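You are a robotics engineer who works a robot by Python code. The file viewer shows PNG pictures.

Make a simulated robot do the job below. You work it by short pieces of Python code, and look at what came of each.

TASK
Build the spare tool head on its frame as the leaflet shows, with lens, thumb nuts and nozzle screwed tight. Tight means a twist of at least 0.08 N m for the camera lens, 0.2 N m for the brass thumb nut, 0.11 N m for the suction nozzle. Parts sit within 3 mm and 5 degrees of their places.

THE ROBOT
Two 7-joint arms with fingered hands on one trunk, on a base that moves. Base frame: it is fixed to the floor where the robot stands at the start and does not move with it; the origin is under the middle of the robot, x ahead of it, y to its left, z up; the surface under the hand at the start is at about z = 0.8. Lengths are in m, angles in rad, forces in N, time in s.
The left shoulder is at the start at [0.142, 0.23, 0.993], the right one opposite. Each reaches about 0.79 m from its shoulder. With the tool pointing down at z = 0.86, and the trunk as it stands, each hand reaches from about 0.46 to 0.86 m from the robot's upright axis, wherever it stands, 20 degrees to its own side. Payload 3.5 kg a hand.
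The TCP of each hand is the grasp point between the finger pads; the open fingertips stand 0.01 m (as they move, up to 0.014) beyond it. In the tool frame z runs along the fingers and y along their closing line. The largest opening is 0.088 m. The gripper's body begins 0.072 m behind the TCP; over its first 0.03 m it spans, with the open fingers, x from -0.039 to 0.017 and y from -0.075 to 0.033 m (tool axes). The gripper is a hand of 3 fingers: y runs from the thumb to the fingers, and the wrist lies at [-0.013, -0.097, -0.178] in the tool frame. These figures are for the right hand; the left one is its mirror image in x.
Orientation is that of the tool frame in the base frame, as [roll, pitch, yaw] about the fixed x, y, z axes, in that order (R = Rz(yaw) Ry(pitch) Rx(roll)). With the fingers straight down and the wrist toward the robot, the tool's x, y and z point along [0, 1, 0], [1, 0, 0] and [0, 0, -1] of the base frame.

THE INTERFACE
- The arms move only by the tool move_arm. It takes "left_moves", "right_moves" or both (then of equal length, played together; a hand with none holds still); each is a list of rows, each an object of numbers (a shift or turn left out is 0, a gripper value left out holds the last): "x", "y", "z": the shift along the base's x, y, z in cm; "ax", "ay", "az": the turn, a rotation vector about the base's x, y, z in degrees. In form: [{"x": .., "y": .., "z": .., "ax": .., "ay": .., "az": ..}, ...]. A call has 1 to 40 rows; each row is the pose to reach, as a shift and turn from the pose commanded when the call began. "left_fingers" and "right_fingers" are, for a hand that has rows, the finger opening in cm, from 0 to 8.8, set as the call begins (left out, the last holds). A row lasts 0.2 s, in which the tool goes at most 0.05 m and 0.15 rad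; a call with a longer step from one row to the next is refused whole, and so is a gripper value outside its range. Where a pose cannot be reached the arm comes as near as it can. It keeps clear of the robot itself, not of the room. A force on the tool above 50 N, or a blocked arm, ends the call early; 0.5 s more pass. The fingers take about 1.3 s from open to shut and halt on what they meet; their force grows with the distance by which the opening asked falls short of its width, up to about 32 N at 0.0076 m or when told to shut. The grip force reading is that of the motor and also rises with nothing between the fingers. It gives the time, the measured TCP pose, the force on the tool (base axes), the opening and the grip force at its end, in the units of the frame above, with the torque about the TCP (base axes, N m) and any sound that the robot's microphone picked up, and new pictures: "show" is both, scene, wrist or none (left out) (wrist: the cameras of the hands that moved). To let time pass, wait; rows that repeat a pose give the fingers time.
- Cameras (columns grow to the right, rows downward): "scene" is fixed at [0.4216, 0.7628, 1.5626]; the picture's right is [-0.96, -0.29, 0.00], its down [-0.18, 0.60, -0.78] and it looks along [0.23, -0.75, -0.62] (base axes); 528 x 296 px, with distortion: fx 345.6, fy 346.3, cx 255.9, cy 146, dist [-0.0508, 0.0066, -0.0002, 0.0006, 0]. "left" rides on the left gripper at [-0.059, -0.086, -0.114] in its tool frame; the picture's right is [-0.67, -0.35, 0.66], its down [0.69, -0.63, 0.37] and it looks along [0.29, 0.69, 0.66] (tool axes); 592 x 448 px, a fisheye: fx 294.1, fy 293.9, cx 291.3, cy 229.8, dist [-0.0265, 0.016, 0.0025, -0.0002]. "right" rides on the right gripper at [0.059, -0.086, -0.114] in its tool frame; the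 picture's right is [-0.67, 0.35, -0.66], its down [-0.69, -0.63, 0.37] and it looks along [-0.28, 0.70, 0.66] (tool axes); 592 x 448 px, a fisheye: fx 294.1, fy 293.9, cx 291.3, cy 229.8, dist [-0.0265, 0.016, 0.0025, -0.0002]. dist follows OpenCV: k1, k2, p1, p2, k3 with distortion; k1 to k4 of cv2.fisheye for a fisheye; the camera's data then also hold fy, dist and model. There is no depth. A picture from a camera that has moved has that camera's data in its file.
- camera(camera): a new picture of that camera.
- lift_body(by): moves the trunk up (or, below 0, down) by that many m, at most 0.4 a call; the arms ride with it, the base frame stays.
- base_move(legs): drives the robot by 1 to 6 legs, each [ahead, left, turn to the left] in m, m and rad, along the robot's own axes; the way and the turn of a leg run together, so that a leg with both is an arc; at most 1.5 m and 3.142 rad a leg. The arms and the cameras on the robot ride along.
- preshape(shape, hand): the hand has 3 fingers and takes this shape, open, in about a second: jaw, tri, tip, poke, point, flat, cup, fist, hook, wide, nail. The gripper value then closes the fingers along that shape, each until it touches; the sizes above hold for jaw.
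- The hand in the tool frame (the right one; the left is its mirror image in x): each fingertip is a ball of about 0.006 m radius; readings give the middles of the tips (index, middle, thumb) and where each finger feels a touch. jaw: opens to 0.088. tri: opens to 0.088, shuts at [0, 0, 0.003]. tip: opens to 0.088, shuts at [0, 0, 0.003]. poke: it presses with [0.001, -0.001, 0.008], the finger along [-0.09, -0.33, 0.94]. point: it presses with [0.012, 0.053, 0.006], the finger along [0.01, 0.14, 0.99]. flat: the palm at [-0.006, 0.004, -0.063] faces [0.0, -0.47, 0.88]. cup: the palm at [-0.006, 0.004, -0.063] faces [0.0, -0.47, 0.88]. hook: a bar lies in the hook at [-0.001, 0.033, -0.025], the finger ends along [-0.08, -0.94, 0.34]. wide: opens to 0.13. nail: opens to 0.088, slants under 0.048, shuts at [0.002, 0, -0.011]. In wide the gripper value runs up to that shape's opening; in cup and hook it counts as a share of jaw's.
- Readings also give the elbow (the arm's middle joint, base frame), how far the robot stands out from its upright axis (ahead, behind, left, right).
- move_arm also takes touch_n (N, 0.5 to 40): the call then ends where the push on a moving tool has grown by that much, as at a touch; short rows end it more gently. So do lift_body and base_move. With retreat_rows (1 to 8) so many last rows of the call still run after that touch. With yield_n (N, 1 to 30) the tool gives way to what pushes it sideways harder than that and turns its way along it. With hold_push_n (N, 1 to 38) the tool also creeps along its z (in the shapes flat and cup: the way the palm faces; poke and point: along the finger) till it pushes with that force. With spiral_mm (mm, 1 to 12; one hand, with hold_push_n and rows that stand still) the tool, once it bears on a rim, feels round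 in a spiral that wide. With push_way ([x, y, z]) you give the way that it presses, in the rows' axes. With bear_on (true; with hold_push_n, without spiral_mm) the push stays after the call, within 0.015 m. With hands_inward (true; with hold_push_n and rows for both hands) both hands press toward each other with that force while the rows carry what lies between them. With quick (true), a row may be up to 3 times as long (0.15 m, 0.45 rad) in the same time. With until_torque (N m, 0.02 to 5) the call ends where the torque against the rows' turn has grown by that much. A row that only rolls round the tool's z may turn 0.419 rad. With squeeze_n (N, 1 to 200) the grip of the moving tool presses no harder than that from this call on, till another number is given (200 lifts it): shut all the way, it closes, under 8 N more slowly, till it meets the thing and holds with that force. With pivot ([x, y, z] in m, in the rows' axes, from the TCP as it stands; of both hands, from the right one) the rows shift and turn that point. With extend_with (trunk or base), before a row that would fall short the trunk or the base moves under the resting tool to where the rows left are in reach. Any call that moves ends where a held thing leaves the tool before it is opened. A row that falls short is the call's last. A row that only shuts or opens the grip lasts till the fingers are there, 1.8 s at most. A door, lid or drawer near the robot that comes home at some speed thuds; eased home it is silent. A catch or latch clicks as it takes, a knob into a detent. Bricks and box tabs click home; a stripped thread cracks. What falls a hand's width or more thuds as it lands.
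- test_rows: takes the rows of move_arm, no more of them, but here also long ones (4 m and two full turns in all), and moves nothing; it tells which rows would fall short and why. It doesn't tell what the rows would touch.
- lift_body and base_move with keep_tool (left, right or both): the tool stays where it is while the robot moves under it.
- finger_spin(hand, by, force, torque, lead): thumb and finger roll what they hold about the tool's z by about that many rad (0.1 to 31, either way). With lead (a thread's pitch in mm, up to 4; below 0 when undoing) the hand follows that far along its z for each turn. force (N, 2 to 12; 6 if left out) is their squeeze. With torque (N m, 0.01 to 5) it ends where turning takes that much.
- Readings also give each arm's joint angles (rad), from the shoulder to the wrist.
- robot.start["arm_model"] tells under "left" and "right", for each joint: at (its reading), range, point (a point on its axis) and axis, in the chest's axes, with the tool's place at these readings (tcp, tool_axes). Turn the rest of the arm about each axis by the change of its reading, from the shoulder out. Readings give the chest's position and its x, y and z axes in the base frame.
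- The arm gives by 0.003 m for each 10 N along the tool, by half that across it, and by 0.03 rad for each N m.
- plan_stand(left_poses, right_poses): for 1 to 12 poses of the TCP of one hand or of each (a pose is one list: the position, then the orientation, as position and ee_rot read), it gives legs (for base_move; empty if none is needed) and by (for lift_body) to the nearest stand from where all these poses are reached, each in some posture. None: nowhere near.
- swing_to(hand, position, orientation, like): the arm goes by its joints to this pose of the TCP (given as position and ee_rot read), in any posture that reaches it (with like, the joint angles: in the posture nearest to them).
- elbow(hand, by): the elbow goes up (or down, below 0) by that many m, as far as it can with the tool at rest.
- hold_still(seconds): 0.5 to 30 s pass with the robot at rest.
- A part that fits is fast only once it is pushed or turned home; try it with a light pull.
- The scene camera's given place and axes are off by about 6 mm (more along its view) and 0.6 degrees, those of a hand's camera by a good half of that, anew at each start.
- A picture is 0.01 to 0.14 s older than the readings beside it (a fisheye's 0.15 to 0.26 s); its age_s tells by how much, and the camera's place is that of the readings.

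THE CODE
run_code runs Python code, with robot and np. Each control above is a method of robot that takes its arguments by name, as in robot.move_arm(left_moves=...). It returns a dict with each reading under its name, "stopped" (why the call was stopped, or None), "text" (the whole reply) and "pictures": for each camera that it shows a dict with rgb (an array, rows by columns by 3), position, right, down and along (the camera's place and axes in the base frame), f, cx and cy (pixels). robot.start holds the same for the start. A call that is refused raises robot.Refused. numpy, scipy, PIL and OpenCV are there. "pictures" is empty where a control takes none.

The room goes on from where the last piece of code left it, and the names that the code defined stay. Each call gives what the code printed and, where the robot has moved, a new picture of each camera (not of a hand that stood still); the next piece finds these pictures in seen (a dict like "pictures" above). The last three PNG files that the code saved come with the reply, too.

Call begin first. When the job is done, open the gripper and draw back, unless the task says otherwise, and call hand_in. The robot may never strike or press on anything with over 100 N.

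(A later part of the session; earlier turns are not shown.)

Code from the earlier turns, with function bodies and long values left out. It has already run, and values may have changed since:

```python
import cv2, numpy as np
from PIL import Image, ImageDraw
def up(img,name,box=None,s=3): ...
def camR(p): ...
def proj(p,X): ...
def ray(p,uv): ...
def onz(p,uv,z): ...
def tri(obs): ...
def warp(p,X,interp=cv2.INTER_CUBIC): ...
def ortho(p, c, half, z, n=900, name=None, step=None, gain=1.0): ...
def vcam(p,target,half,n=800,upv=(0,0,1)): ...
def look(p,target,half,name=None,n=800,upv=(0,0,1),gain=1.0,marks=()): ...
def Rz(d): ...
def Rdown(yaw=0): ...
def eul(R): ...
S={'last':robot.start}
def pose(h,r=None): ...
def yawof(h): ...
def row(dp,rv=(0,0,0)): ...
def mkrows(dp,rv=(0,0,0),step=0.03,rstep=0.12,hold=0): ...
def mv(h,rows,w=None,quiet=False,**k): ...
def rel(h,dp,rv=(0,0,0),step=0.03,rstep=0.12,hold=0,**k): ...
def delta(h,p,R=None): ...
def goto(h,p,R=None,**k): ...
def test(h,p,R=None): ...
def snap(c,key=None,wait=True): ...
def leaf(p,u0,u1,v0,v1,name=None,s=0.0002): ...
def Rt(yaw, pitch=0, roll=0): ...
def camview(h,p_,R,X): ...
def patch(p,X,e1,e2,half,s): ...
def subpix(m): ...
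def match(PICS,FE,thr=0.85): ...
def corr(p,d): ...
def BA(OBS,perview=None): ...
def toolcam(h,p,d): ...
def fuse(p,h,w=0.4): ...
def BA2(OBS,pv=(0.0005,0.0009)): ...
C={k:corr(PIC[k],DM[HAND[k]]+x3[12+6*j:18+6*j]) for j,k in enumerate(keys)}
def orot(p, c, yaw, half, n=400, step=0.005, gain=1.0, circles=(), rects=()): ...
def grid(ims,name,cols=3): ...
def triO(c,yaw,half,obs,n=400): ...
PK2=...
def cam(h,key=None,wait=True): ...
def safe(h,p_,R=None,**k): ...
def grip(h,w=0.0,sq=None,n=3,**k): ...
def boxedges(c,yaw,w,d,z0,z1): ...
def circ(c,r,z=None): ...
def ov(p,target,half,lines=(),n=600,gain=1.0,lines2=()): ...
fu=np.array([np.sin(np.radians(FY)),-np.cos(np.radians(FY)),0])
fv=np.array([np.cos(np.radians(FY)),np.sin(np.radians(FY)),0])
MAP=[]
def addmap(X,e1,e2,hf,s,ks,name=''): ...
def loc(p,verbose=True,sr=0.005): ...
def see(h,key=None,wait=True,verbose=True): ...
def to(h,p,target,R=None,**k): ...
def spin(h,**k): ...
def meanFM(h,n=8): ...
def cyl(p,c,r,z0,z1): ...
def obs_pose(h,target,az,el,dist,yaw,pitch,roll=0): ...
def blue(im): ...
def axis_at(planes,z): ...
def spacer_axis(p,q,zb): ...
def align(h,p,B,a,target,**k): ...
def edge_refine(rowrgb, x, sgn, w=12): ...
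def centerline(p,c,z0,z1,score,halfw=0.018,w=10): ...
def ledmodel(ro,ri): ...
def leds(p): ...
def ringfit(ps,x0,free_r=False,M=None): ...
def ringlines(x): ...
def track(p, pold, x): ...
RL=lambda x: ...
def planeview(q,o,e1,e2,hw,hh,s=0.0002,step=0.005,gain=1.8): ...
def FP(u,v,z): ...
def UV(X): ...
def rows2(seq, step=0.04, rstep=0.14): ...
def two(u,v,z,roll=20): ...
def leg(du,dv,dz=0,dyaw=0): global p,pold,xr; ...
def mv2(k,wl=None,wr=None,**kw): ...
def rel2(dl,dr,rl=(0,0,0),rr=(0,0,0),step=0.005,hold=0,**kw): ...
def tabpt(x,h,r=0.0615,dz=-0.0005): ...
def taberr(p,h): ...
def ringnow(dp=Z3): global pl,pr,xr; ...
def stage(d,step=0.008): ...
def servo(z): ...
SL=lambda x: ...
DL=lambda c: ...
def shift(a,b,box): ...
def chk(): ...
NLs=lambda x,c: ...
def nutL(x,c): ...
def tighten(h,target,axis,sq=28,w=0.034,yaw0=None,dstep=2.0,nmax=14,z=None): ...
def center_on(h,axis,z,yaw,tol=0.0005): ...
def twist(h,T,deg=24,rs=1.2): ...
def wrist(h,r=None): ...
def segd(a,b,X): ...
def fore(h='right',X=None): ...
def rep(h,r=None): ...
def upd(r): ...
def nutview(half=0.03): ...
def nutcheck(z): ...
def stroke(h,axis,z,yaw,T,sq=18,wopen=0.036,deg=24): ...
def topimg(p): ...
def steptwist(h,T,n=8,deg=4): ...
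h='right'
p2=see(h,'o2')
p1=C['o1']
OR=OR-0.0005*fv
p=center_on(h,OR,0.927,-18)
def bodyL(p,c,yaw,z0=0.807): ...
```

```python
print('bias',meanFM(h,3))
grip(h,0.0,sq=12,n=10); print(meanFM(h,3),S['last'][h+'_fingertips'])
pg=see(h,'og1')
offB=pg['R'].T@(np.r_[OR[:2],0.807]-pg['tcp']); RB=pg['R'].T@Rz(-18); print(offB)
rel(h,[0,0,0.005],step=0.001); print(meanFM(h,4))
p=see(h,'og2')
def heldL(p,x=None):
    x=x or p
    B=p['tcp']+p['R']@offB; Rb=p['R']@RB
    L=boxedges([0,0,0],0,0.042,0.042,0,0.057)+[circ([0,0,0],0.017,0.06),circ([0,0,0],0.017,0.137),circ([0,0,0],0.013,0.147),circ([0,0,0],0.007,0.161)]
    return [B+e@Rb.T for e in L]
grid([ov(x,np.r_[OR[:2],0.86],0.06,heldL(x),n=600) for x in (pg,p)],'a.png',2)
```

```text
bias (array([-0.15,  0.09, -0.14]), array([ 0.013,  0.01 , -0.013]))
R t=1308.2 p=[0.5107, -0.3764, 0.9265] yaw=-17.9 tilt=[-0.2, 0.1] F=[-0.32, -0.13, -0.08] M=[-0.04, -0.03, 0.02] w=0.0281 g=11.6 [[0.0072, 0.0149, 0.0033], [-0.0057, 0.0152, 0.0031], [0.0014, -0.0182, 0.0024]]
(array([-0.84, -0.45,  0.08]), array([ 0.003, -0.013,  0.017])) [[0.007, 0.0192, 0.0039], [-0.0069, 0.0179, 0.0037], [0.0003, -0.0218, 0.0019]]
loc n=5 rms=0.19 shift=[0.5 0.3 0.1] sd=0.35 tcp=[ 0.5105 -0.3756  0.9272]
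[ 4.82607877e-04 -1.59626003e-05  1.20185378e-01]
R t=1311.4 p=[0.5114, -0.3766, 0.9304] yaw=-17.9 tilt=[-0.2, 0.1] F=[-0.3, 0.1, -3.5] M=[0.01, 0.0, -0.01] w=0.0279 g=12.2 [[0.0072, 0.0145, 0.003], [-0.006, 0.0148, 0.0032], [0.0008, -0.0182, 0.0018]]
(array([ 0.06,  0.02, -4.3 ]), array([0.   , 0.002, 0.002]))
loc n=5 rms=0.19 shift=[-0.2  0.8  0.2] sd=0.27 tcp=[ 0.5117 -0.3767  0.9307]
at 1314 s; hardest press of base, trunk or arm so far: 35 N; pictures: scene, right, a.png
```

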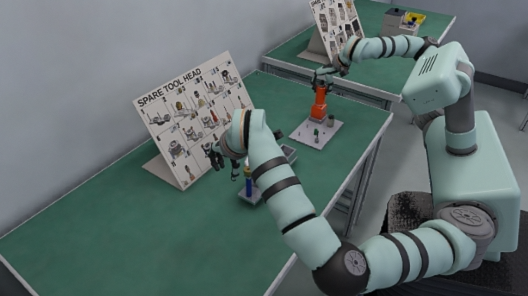

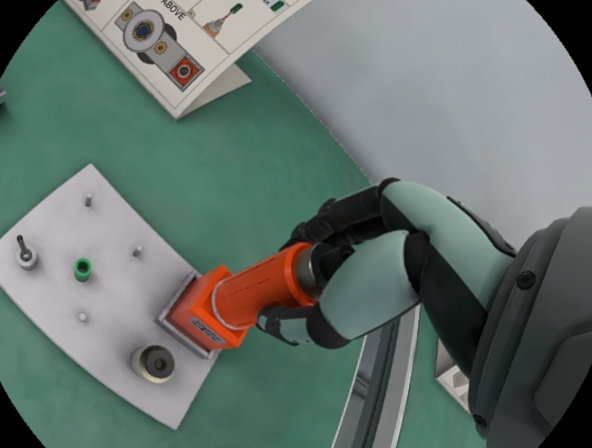

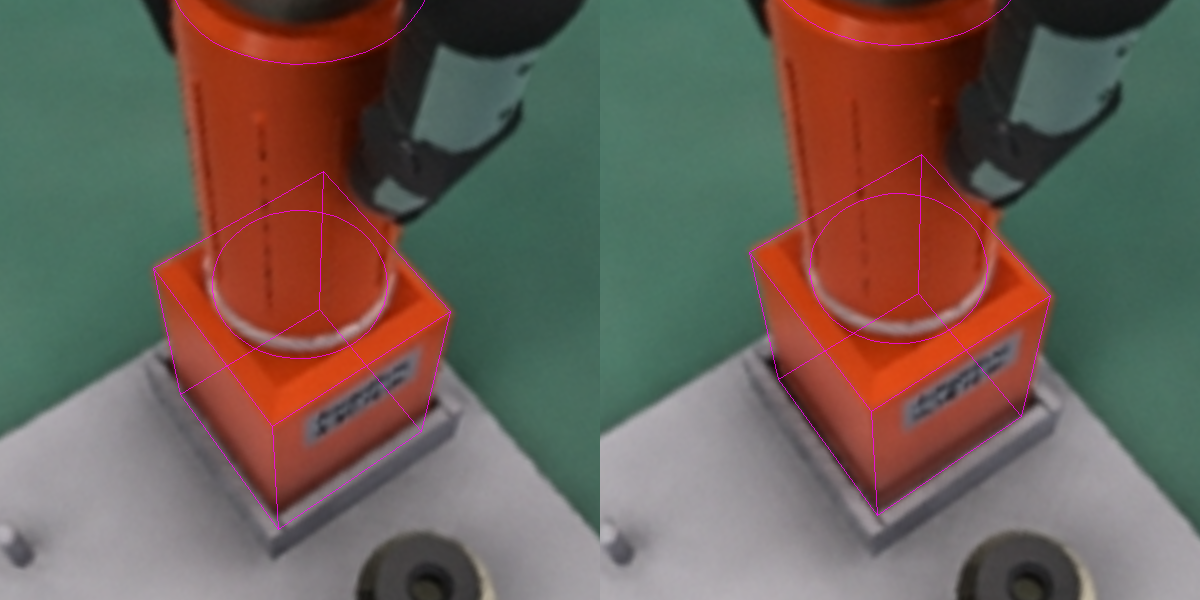

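```python
grip(h,0.0,sq=16,n=5)
a=snap(h); upd(robot.hold_still(seconds=5)); rep(h); print(S['last'][h+'_fingertips'])
b=snap(h)
box=(190,275,245,345)
print(shift(C['og1'],a,box),shift(a,b,box), shift(a,b,(280,240,325,290)))
print(test(h,[PK2[0],PK2[1],1.01],Rt(-18)))
print(test(h,[PK2[0],PK2[1],0.95],Rt(-18)))
```

```text
R t=1315.0 p=[0.5115, -0.3765, 0.9303] yaw=-17.9 tilt=[-0.2, 0.1] F=[0.0, 0.01, -4.19] M=[0.02, 0.02, 0.02] w=0.0255 g=15.3 [[0.0071, 0.0153, 0.0035], [-0.0061, 0.0146, 0.0033], [0.0007, -0.0176, 0.002]]
R t=1320.5 p=[0.5115, -0.3765, 0.9303] yaw=-17.9 tilt=[-0.2, 0.1] F=[-0.02, -0.01, -4.28] M=[-0.08, 0.01, -0.03] w=0.0250 g=16.2 [[0.0069, 0.0144, 0.0039], [-0.0053, 0.0149, 0.0034], [0.0008, -0.0184, 0.0029]]
[[0.0078, 0.019, 0.0037], [-0.0059, 0.0174, 0.0033], [0.0004, -0.0209, 0.0033]]
[-0.34  0.74  0.85] [-0.88 -0.33  0.93] [-0.64 -0.38  0.96]
every row is in reach
right fingertips at the last pose, as now bent (base frame): [[0.595, -0.086, 1.008], [0.59, -0.1, 1.009], [0.555, -0.081, 1.009]]
every row is in reach
right fingertips at the last pose, as now bent (base frame): [[0.595, -0.086, 0.948], [0.59, -0.1, 0.949], [0.555, -0.081, 0.949]]
at 1321 s; hardest press of base, trunk or arm so far: 35 N; pictures: scene, right
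```

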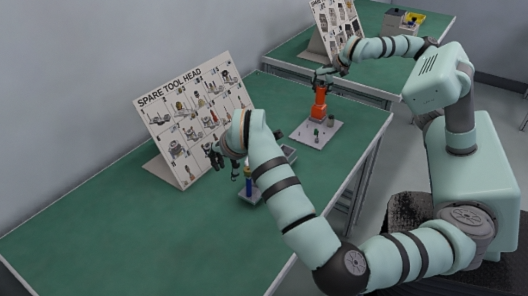

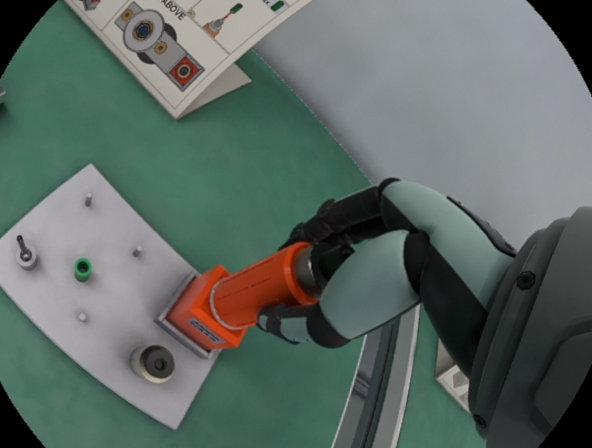

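```python
for i in range(3):
    upd(robot.hold_still(seconds=4)); c=snap(h)
    print(S['last']['t'],shift(b,c,box), shift(b,c,(280,240,325,290)),S['last'][h+'_fingertips'],S['last'][h+'_gripper_width'],S['last'][h+'_mean force'])
```

```text
1325.5 [-0.02 -0.01  0.99] [0.01 0.04 1.  ] [[0.0078, 0.019, 0.0037], [-0.0059, 0.0174, 0.0033], [0.0004, -0.0209, 0.0033]] 0.025 [0.13, 0.12, -3.85]
1330.0 [0.25 0.21 0.93] [0.39 1.39 0.96] [[0.0071, 0.0191, 0.004], [-0.0059, 0.0174, 0.0033], [-0.0002, -0.0223, 0.0023]] 0.0248 [0.27, 0.23, -3.85]
1334.6 [0.21 0.22 0.94] [0.01 0.92 0.98] [[0.0071, 0.0191, 0.004], [-0.0059, 0.0174, 0.0033], [-0.0002, -0.0223, 0.0023]] 0.0247 [-0.11, 0.13, -4.11]
at 1335 s; hardest press of base, trunk or arm so far: 35 N; pictures: scene
```

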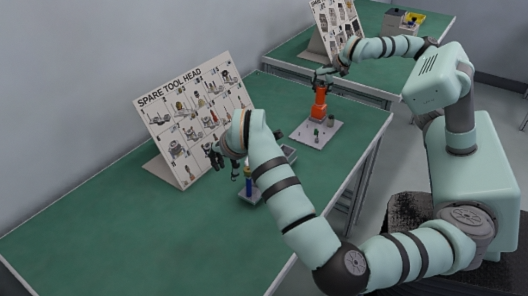

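```python
rel(h,[0,0,0.02],step=0.003); 
rel(h,[0,0,0.056],step=0.008)
c=snap(h); print(shift(b,c,box), shift(b,c,(280,240,325,290)),S['last'][h+'_fingertips'])
safe(h,[0.56,-0.23,1.006],Rt(-18),step=0.01)
c=snap(h); print(shift(b,c,box), shift(b,c,(280,240,325,290)),S['last'][h+'_fingertips'])
safe(h,[PK2[0],PK2[1],1.0],Rt(-18),step=0.01)
p=see(h,'ob1'); print(shift(b,p,box), shift(b,p,(280,240,325,290)),S['last'][h+'_fingertips'])
pkL=boxedges(PK2,-18,0.052,0.052,0.831,0.861)
grid([ov(p,np.r_[PK2[:2],0.89],0.07,heldL(p),n=800,lines2=pkL)],'a.png',1)
```

```text
R t=1336.2 p=[0.5115, -0.3765, 0.9523] yaw=-17.9 tilt=[-0.2, 0.1] F=[0.1, 0.3, -4.3] M=[0.0, 0.0, 0.04] w=0.0245 g=16.4 [[0.0068, 0.0151, 0.0041], [-0.0059, 0.015, 0.0031], [-0.001, -0.0175, 0.0037]]
R t=1338.1 p=[0.5115, -0.3769, 1.0084] yaw=-17.9 tilt=[-0.2, 0.1] F=[1.2, 1.0, -4.1] M=[0.0, 0.01, 0.04] w=0.0244 g=15.9 [[0.0073, 0.0151, 0.0048], [-0.0047, 0.0153, 0.0032], [0.0001, -0.0185, 0.0029]]
[-0.14  0.36  0.8 ] [-0.1   0.47  0.98] [[0.0077, 0.0174, 0.0044], [-0.0059, 0.0174, 0.0033], [-0.0007, -0.0222, 0.003]]
R t=1342.1 p=[0.5592, -0.2296, 1.0058] yaw=-17.9 tilt=[-0.2, 0.1] F=[-0.1, 0.3, -3.6] M=[-0.02, -0.03, 0.01] w=0.0243 g=16.1 [[0.0073, 0.0156, 0.0037], [-0.0052, 0.0154, 0.0031], [0.002, -0.0175, 0.0034]]
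[-1.16 -0.55  0.74] [-0.99 -0.86  0.96] [[0.007, 0.0189, 0.0041], [-0.0059, 0.0174, 0.0033], [0.0003, -0.0217, 0.0018]]
R t=1346.6 p=[0.5757, -0.0877, 1.0013] yaw=-17.8 tilt=[0.4, -0.2] F=[0.0, 1.1, -4.1] M=[0.0, 0.01, -0.01] w=0.0251 g=16.2 [[0.0081, 0.0149, 0.0035], [-0.0058, 0.014, 0.0025], [0.0013, -0.0178, 0.0019]]
loc n=24 rms=0.08 shift=[-0.1 -0.8  0.2] sd=0.25 tcp=[ 0.5757 -0.0877  1.0011]
[-0.49 -0.76  0.73] [-1.05 -0.13  0.94] [[0.0082, 0.0192, 0.003], [-0.0076, 0.0178, 0.003], [0.0003, -0.0217, 0.0018]]
at 1347 s; hardest press of base, trunk or arm so far: 35 N; pictures: scene, right, a.png
```

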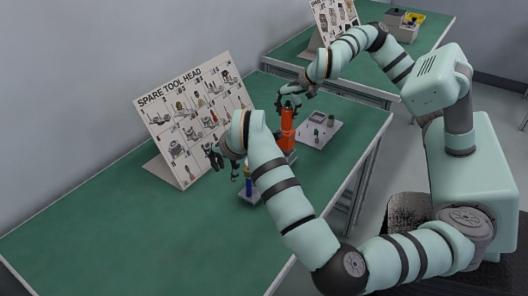

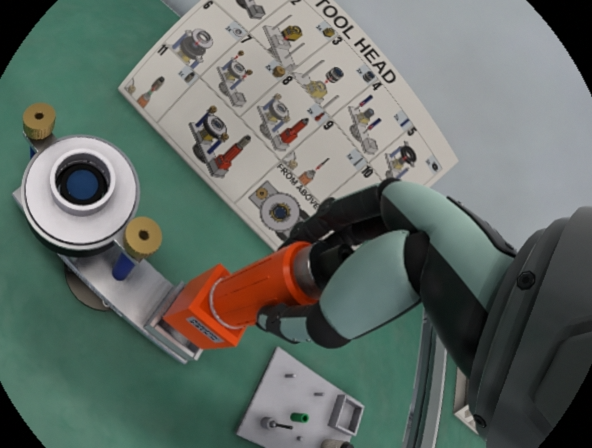

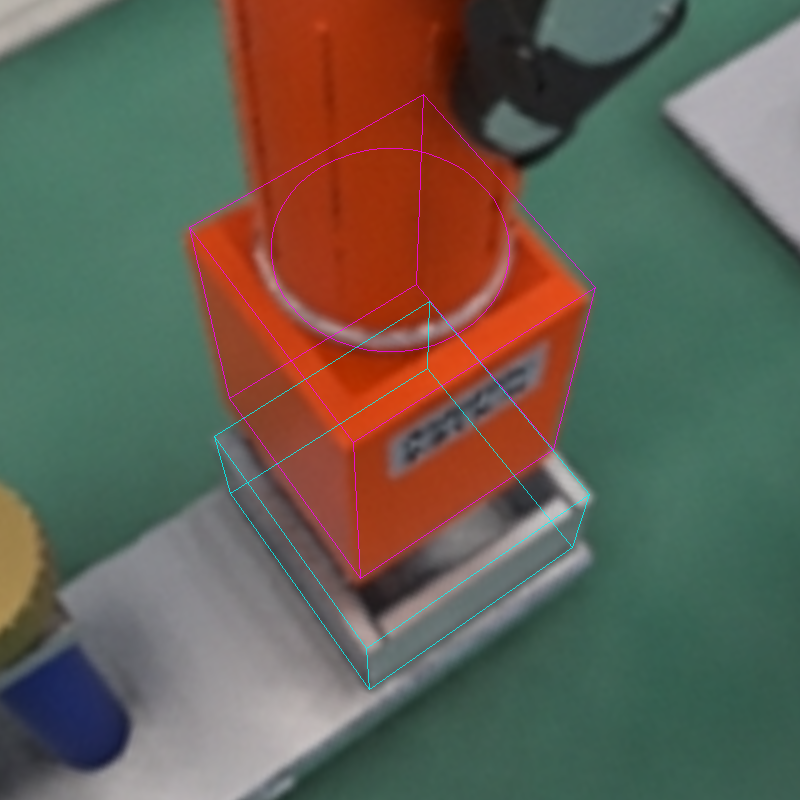

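```python
offB=offB+p['R'].T@np.array([0.0006,0.0005,-0.0007])
Rw=Rz(-18)@RB.T
tg=np.r_[PK2[:2],0.8655]-Rw@offB
to(h,p,tg,Rw,step=0.004,touch_n=3)
p=see(h); B=p['tcp']+p['R']@offB; print(B-np.r_[PK2[:2],0.861])
d=np.r_[PK2[:2],0.8655]-B
if np.linalg.norm(d[:2])>0.0006: rel(h,0.8*d); p=see(h); B=p['tcp']+p['R']@offB; print(B-np.r_[PK2[:2],0.861])
grid([ov(p,np.r_[PK2[:2],0.87],0.05,heldL(p)[:6],n=700,lines2=pkL),ov(p,np.r_[PK2[:2],0.87],0.05,n=700)],'a.png',2)
```

```text
R t=1348.4 p=[0.5749, -0.0896, 0.9858] yaw=-17.8 tilt=[-0.4, 0.2] F=[0.3, -1.0, -3.0] M=[-0.05, 0.02, 0.04] w=0.0251 g=15.6 [[0.0075, 0.0147, 0.0027], [-0.0061, 0.0141, 0.002], [0.0013, -0.0173, 0.0019]]
loc n=24 rms=0.08 shift=[-0.3  0.5 -0.2] sd=0.27 tcp=[ 0.5738 -0.089   0.9863]
[-0.00102758 -0.00084916  0.00437081]
R t=1349.3 p=[0.5756, -0.0876, 0.9866] yaw=-17.8 tilt=[-0.4, 0.2] F=[-0.1, 1.2, -4.4] M=[-0.02, -0.02, -0.02] w=0.0251 g=16.4 [[0.0085, 0.015, 0.0029], [-0.0054, 0.0135, 0.0035], [0.001, -0.0177, 0.0019]]
loc n=24 rms=0.08 shift=[-1.2 -0.  -0.5] sd=0.29 tcp=[ 0.5742 -0.0877  0.9861]
[-0.00062502  0.00034892  0.00423567]
at 1350 s; hardest press of base, trunk or arm so far: 35 N; pictures: scene, right, a.png
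```

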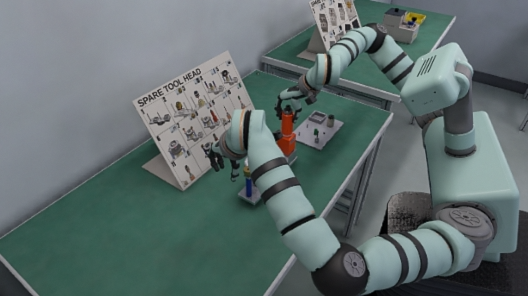

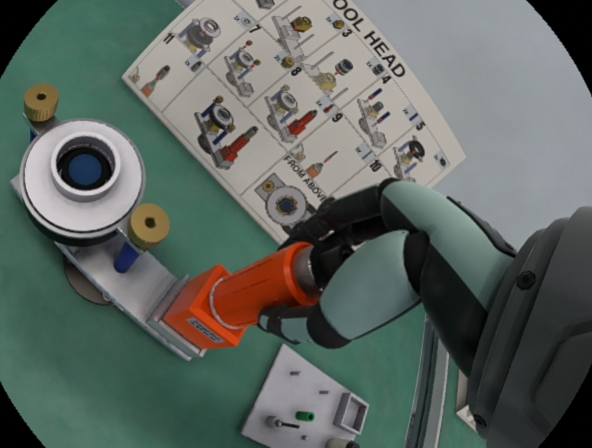

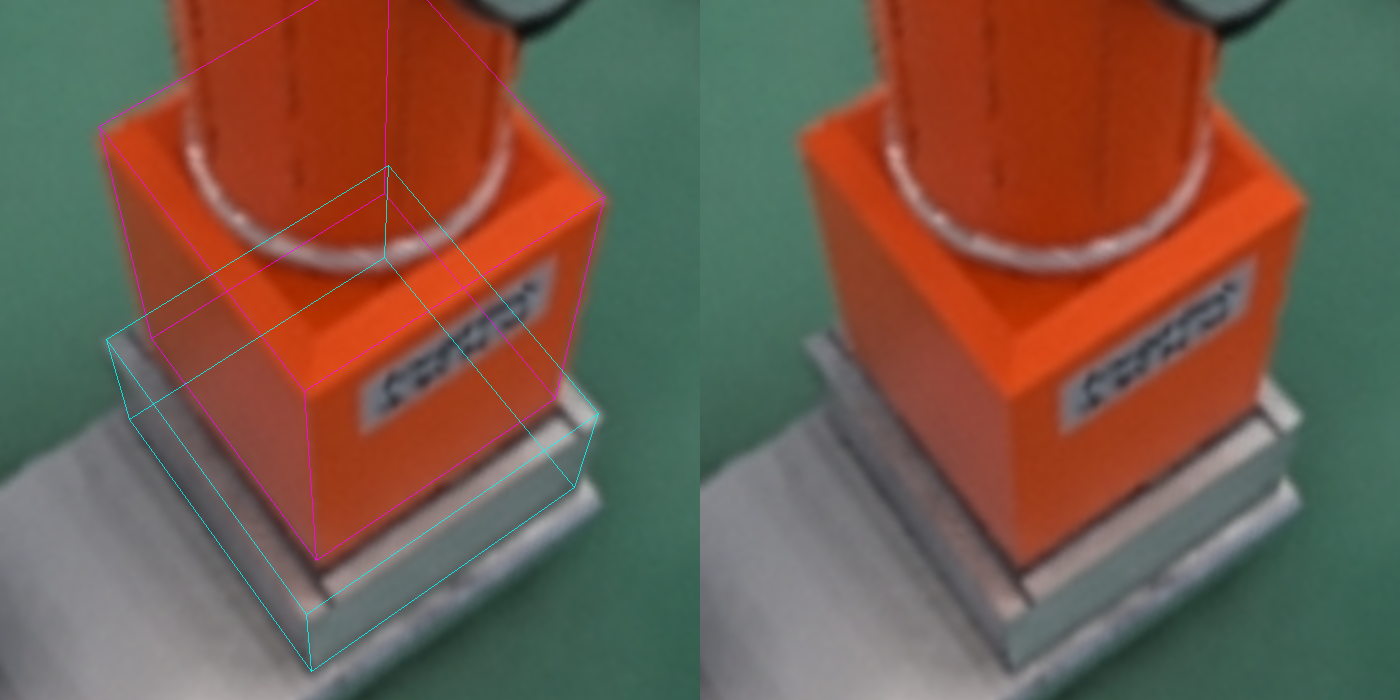

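```python
rel(h,[0.0005,-0.0003,0],[0,0,np.radians(-0.7)])
r=rel(h,[0,0,-0.04],step=0.0015,touch_n=4)
print(meanFM(h,2))
p=see(h); B=p['tcp']+p['R']@offB; print(B,B-np.r_[PK2[:2],0.831])
grid([ov(p,np.r_[PK2[:2],0.87],0.05,heldL(p)[:6],n=700,lines2=pkL),ov(p,np.r_[PK2[:2],0.87],0.05,n=700)],'a.png',2)
```

```text
R t=1350.5 p=[0.5753, -0.0886, 0.9861] yaw=-18.8 tilt=[-0.4, 0.0] F=[-0.5, 0.7, -4.2] M=[-0.02, 0.01, -0.01] w=0.0255 g=16.3 [[0.0069, 0.0145, 0.0024], [-0.005, 0.0152, 0.003], [0.0014, -0.0178, 0.0032]]
R t=1356.1 p=[0.5757, -0.0887, 0.9517] yaw=-18.8 tilt=[-0.4, -0.1] F=[-0.7, -0.6, -1.8] M=[0.0, -0.01, -0.04] w=0.0248 g=16.0 [[0.0083, 0.0152, 0.0033], [-0.0049, 0.0149, 0.0028], [0.0009, -0.0184, 0.0019]] stopped in row 26 (right hand): TOUCH
(array([-0.37, -0.53, -2.28]), array([-0.03 , -0.015, -0.01 ]))
loc n=19 rms=0.08 shift=[-0.5  0.2  0.4] sd=0.25 tcp=[ 0.575  -0.0884  0.9524]
[ 0.57581788 -0.08829548  0.83150388] [ 0.00065567 -0.00020533  0.00050388]
at 1358 s; hardest press of base, trunk or arm so far: 35 N; pictures: scene, right, a.png
```

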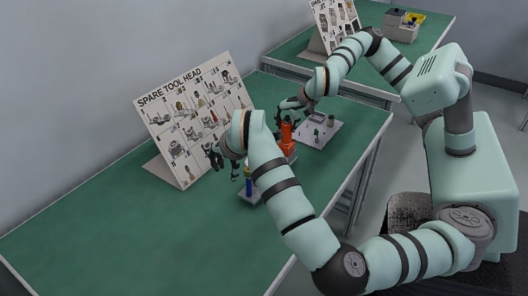

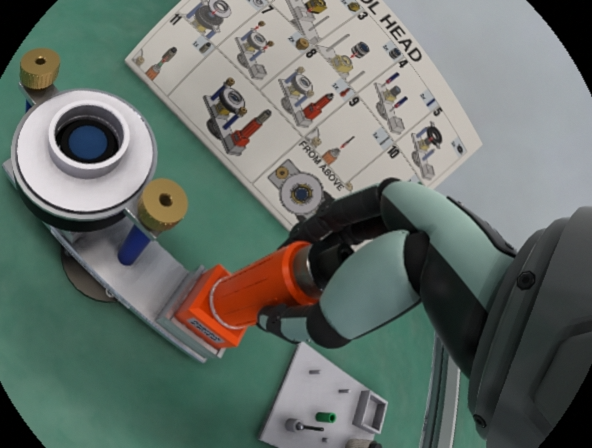

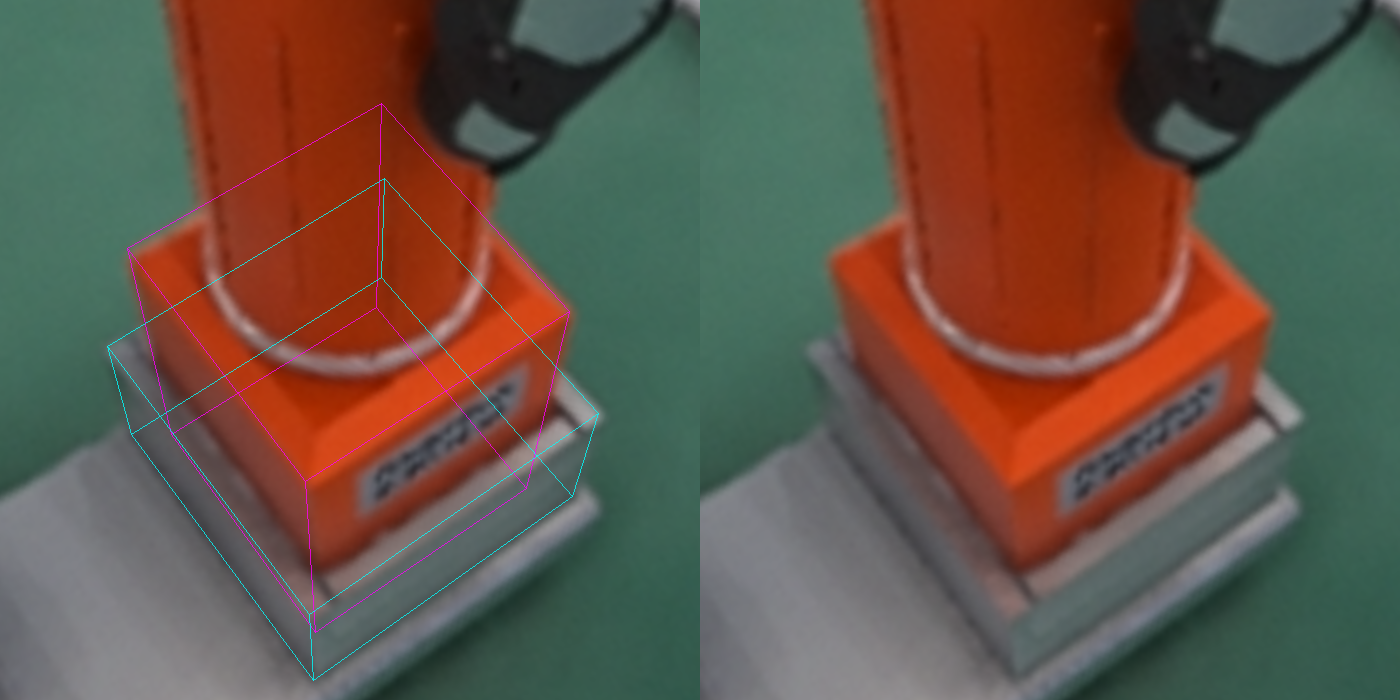

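```python
r=rel(h,[0,0,-0.005],step=0.0005,touch_n=9)
print(meanFM(h,2))
p=see(h); B=p['tcp']+p['R']@offB; print(B-np.r_[PK2[:2],0.831])
rel(h,[0,0,0.0012])
grip(h,0.06,n=5)
rel(h,[0,0,0.065],step=0.008,touch_n=4)
p=see(h,'ob2')
BT=np.r_[PK2[:2],0.992]
grid([ov(p,np.r_[PK2[:2],0.91],0.1,bodyL(p,PK2,-18,0.831),n=800),np.vstack([orot(p,BT,-18,0.02,400,circles=[0.007,0.0035],gain=2),orot(p,BT-[0,0,0.104],-18,0.035,400,rects=[(0.042,0.042)])]).repeat(2,1)],'a.png',2)
```

```text
R t=1360.5 p=[0.5756, -0.0886, 0.9517] yaw=-18.7 tilt=[-0.4, -0.0] F=[0.2, -0.7, -1.8] M=[0.02, -0.03, 0.03] w=0.0242 g=16.1 [[0.0072, 0.0146, 0.0045], [-0.0071, 0.0141, 0.0033], [0.0007, -0.0174, 0.0018]] stopped in row 10 (right hand): TOUCH
(array([-0.31, -0.32, -1.12]), array([ 0.   , -0.045,  0.05 ]))
loc n=19 rms=0.08 shift=[-0.6  0.2  0.4] sd=0.28 tcp=[ 0.575  -0.0885  0.9522]
[ 0.00078617 -0.00024734  0.00033884]
R t=1362.2 p=[0.5758, -0.0887, 0.9517] yaw=-18.6 tilt=[-0.4, -0.2] F=[-1.1, -0.3, -0.9] M=[-0.01, -0.02, 0.01] w=0.0242 g=15.6 [[0.0073, 0.0153, 0.0042], [-0.0053, 0.0144, 0.0026], [0.0017, -0.0177, 0.0016]]
R t=1364.4 p=[0.5762, -0.0884, 0.9512] yaw=-18.8 tilt=[-0.4, -0.0] F=[-0.39, -0.33, -0.04] M=[0.01, -0.02, 0.02] w=0.0602 g=0.0 
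R t=1367.4 p=[0.5759, -0.0879, 1.0175] yaw=-18.7 tilt=[-0.4, -0.1] F=[-0.7, -0.5, -0.4] M=[-0.01, 0.0, -0.02] w=0.0602 g=0.0 
loc n=24 rms=0.08 shift=[-0.3 -0.  -0.1] sd=0.26 tcp=[ 0.5754 -0.0878  1.0168]
at 1368 s; hardest press of base, trunk or arm so far: 35 N; pictures: scene, right, a.png
```

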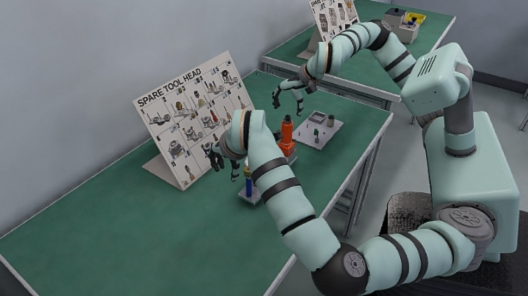

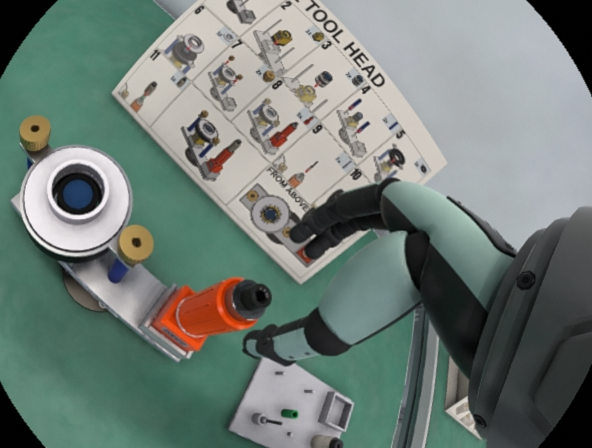

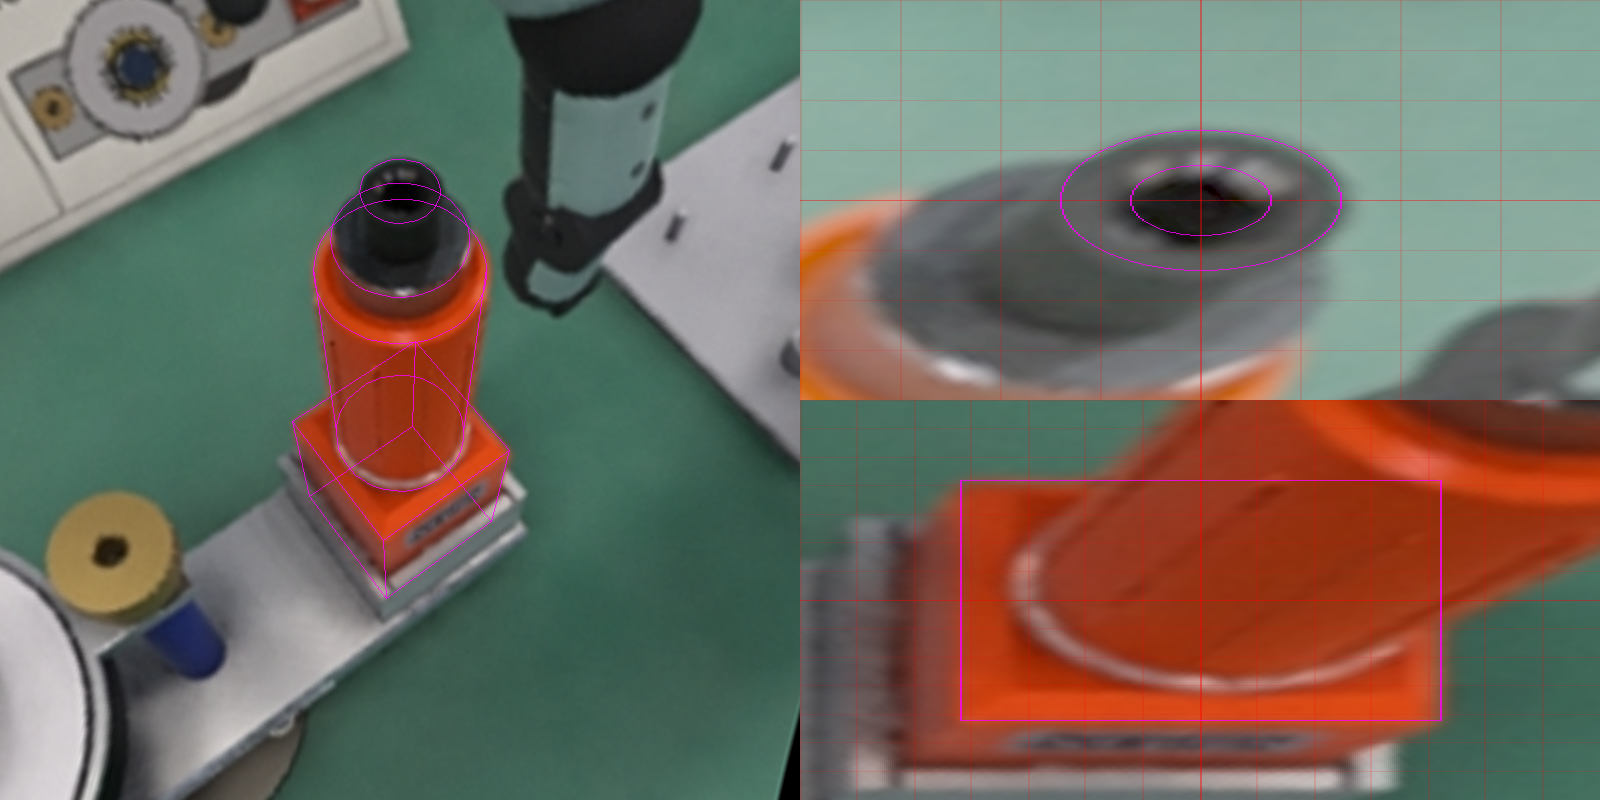

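```python
BT=np.r_[PK2[:2],0.992]+0.0002*fu
OR=BT.copy()
rel(h,[0,0,0.02])
safe(h,[0.54,-0.28,1.03],Rt(-5),step=0.025); fore(h)
PIN=np.array([0.49,-0.232,0.86])
safe(h,[0.51,-0.25,0.90],Rt(5),step=0.02,rstep=0.08); fore(h)
p1=see(h,'p1')
safe(h,[0.50,-0.25,0.90],Rt(50),step=0.02,rstep=0.08); fore(h)
p2=see(h,'p2')
c=np.array([0.49,-0.232,0.835])
grid([ov(x,c,0.04,n=700,gain=1.3,lines=[np.array([[0.49,-0.232,0.807],[0.49,-0.232,0.86]])]) for x in (p1,p2)],'a.png',2)
```

```text
R t=1368.7 p=[0.5749, -0.0881, 1.0375] yaw=-18.7 tilt=[-0.4, 0.0] F=[-0.4, 0.2, 1.2] M=[0.01, -0.02, -0.01] w=0.0602 g=0.0 
R t=1371.4 p=[0.5397, -0.2794, 1.0302] yaw=-5.0 tilt=[0.0, -0.1] F=[0.4, -0.1, -0.1] M=[-0.03, -0.01, -0.01] w=0.0602 g=0.1 
  forearm axis to tip 0.3207 [-0.133 -0.196  0.216] elbow [0.255, -0.4841, 1.1122]
R t=1373.2 p=[0.51, -0.2501, 0.8997] yaw=4.8 tilt=[-0.2, -0.2] F=[0.2, 0.5, 0.0] M=[0.01, 0.01, 0.0] w=0.0602 g=0.0 
  forearm axis to tip 0.2578 [-0.161 -0.182  0.085] elbow [0.2413, -0.5027, 1.0812]
loc n=16 rms=0.03 shift=[ 0.4 -0.6  0.1] sd=0.30 tcp=[ 0.5101 -0.2503  0.8994]
R t=1376.1 p=[0.5006, -0.2505, 0.8988] yaw=50.4 tilt=[0.0, 0.1] F=[-1.0, 0.1, -0.2] M=[0.0, -0.02, 0.02] w=0.0602 g=0.1 
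  forearm axis to tip 0.2884 [-0.126 -0.245  0.085] elbow [0.2213, -0.509, 1.0718]
loc n=18 rms=0.08 shift=[0.5 0.2 0.1] sd=0.29 tcp=[ 0.501  -0.2506  0.8997]
at 1377 s; hardest press of base, trunk or arm so far: 35 N; pictures: scene, right, a.png
```

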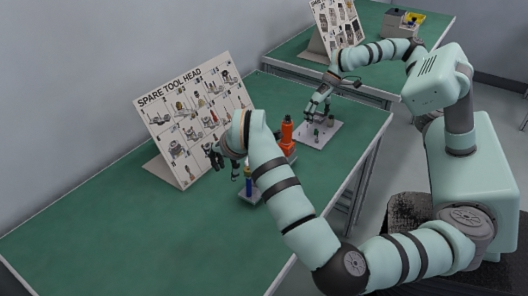

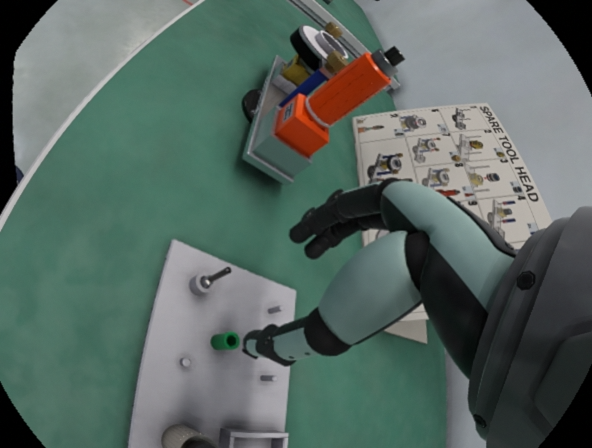

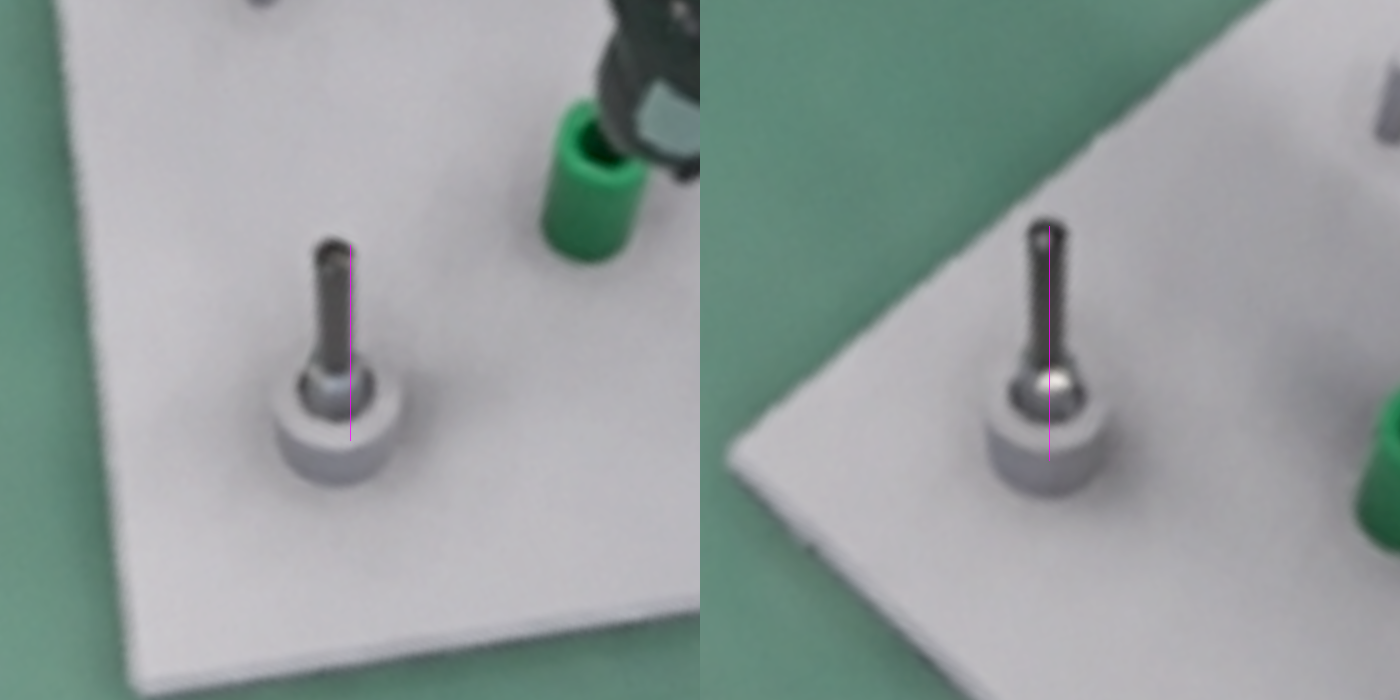

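```python
v1=look(p1,c,0.04,None,700); v2=look(p2,c,0.04,None,700)
print(tri([(v1,(334,254)),(v2,(346,234))]))
print(tri([(v1,(338,396)),(v2,(347,400))]))
m=[m for m in MAP if m['name']=='leaf'][0]; e1,e2=m['e1'],m['e2']
Xs=np.array([m['X'] for m in MAP if m['name']=='leaf']); print(Xs.mean(0), ((Xs-Xs.mean(0))@e1).round(3).min(),((Xs-Xs.mean(0))@e1).max(),((Xs-Xs.mean(0))@e2).min(),((Xs-Xs.mean(0))@e2).max())
O=np.array([0.715,-0.284,0.80])
def leafimg(p,a0,a1,b0,b1,s=0.00025):
    g1=np.arange(a0,a1,s); g2=np.arange(b1,b0,-s)
    X0=Xs.mean(0)
    return warp(p,X0+g1[None,:,None]*e1+g2[:,None,None]*e2)
Image.fromarray(leafimg(C['ob2'],-0.22,0.22,-0.15,0.03,0.0003)).save('a.png')
```

```text
(array([ 0.49145827, -0.23094375,  0.85630776]), [[0.4, 2.0], [1.1, -1.7]])
(array([ 0.4912288 , -0.23097634,  0.82026555]), [[-0.0, -0.1], [-0.1, 0.1]])
[ 0.84869792 -0.09074844  0.93675822] -0.18 0.19127866531087884 -0.11063836002689 0.10779320658763929
at 1377 s; hardest press of base, trunk or arm so far: 35 N; pictures: a.png
```

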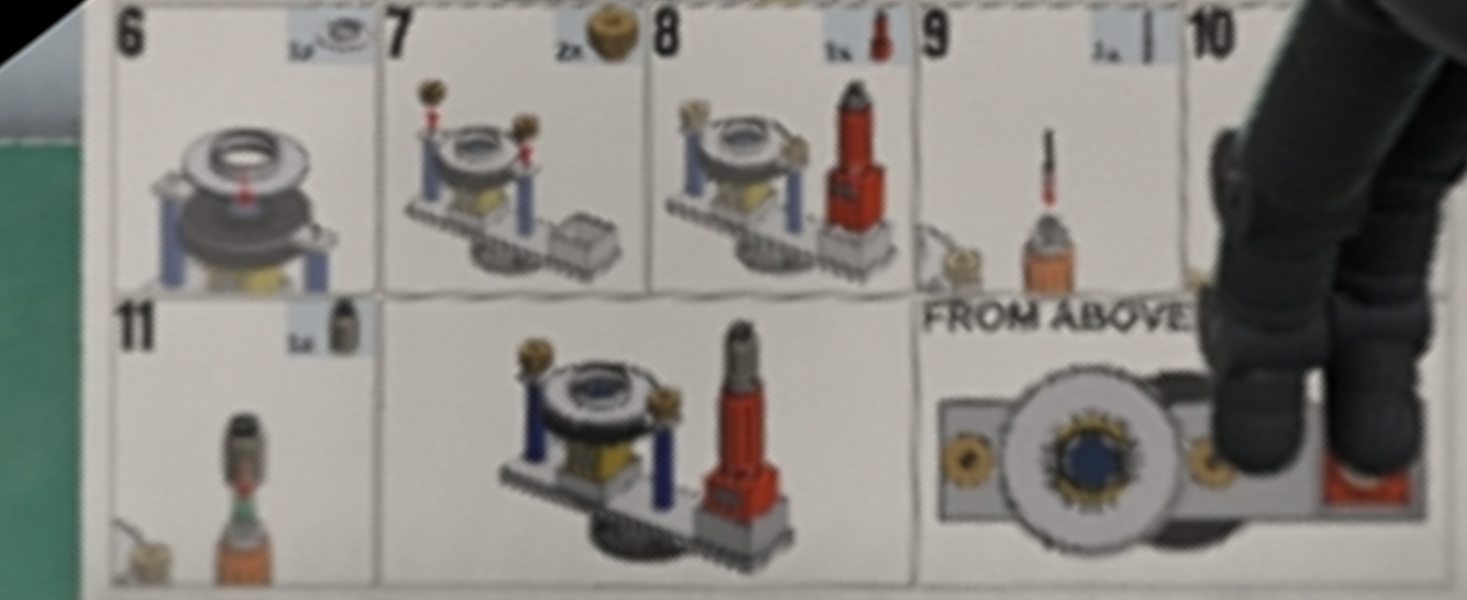

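```python
PIN=np.array([0.4913,-0.2310,0.857])
safe(h,[PIN[0],PIN[1],0.89],Rt(5),step=0.02,rstep=0.1)
upd(robot.preshape(shape='tip',hand=h)); 
for w in (0.02,0.012,0.004):
    grip(h,w,sq=6,n=4); print(S['last'][h+'_fingertips'])
p=see(h,'t0')
T=p['tcp']+p['R']@np.array([0,0,0.003])
def pinL(x,c,a=np.array([0,0,1.]),L=0.05):
    c=np.array(c); d=c-x['position']; n=np.cross(d,a); n/=np.linalg.norm(n)
    return [np.array([c+s*0.002*n,c-a*(L-0.018)+s*0.002*n]) for s in (-1,1)]+[np.array([c-a*(L-0.018)+s*0.0033*n,c-a*L+s*0.0033*n]) for s in (-1,1)]+[circ(c,0.002),circ(c-a*L,0.0033)]
grid([ov(p,(T+PIN)/2,0.04,pinL(p,PIN),n=700,gain=1.4,lines2=[circ(T,0.002)])],'a.png',1)
```

```text
R t=1378.5 p=[0.4921, -0.2295, 0.8916] yaw=4.9 tilt=[0.2, 0.0] F=[-0.3, -0.4, 0.0] M=[-0.04, 0.03, 0.03] w=0.0602 g=0.1 
R t=1381.6 p=[0.4921, -0.2296, 0.8916] yaw=5.1 tilt=[0.1, -0.1] F=[-0.04, -0.16, -0.01] M=[0.02, 0.01, 0.0] w=0.0207 g=0.1 
[[0.0001, 0.0158, 0.0032], [-0.0074, -0.0031, -0.0403], [0.0004, -0.0169, 0.002]]
R t=1383.2 p=[0.4921, -0.2296, 0.8916] yaw=5.1 tilt=[0.1, -0.1] F=[-0.04, 0.01, -0.03] M=[0.0, -0.02, 0.01] w=0.0136 g=0.1 
[[0.001, 0.0122, 0.0032], [-0.0071, -0.0038, -0.0388], [0.0002, -0.0134, 0.0025]]
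R t=1384.8 p=[0.4921, -0.2296, 0.8916] yaw=5.1 tilt=[0.1, -0.1] F=[0.12, -0.11, 0.12] M=[0.01, 0.04, 0.0] w=0.0034 g=0.0 
[[0.0011, 0.0082, 0.0034], [-0.0067, -0.003, -0.0404], [0.0001, -0.0079, 0.0028]]
loc n=18 rms=0.06 shift=[-0.6 -0.4 -0.5] sd=0.30 tcp=[ 0.4915 -0.2304  0.8913]
at 1385 s; hardest press of base, trunk or arm so far: 35 N; pictures: scene, right, a.png
```

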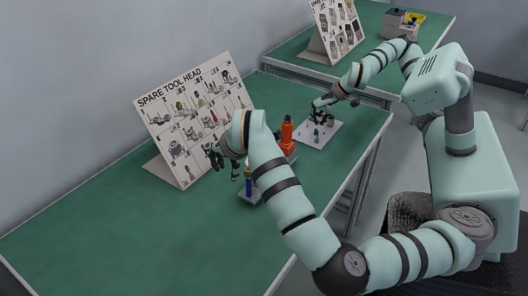

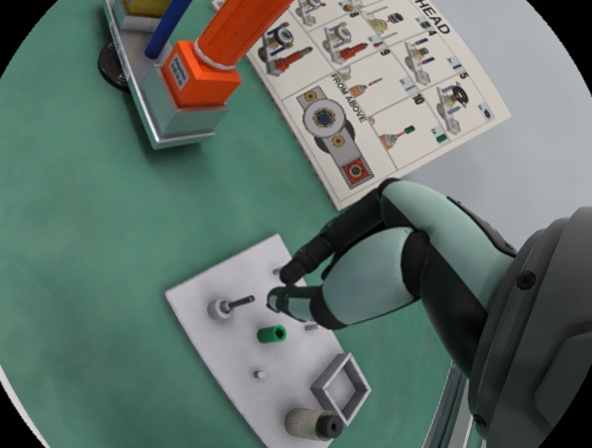

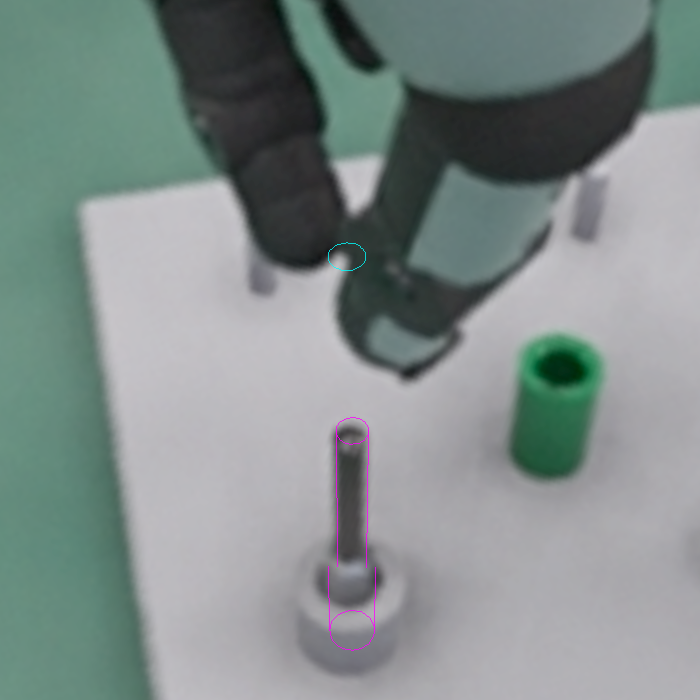

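```python
PIN[2]=0.856
grip(h,0.014,n=3)
ax=PIN-Rt(5)@np.array([0.0004,0,0])
p=center_on(h,ax,0.866,5,tol=0.0004)
p=center_on(h,ax,0.8515,5,tol=0.0003)
grid([ov(p,PIN-[0,0,0.015],0.035,pinL(p,PIN),n=700,gain=1.4)],'a.png',1)
```

```text
R t=1386.5 p=[0.4921, -0.2296, 0.8916] yaw=5.1 tilt=[0.1, -0.1] F=[-0.12, 0.11, -0.07] M=[0.03, 0.01, 0.02] w=0.0129 g=0.1 
R t=1388.7 p=[0.4916, -0.2311, 0.8663] yaw=5.1 tilt=[0.1, -0.1] F=[-0.6, -0.2, 0.1] M=[-0.05, 0.0, 0.0] w=0.0129 g=0.0 
centred [-0.8  0.5  0.2]
R t=1393.1 p=[0.4921, -0.2304, 0.8504] yaw=5.0 tilt=[-0.5, 0.1] F=[0.7, -0.3, 0.9] M=[0.03, 0.02, 0.01] w=0.0129 g=0.0 
centred [ 0.3 -0.1 -0.1]
at 1395 s; hardest press of base, trunk or arm so far: 35 N; pictures: scene, right, a.png
```

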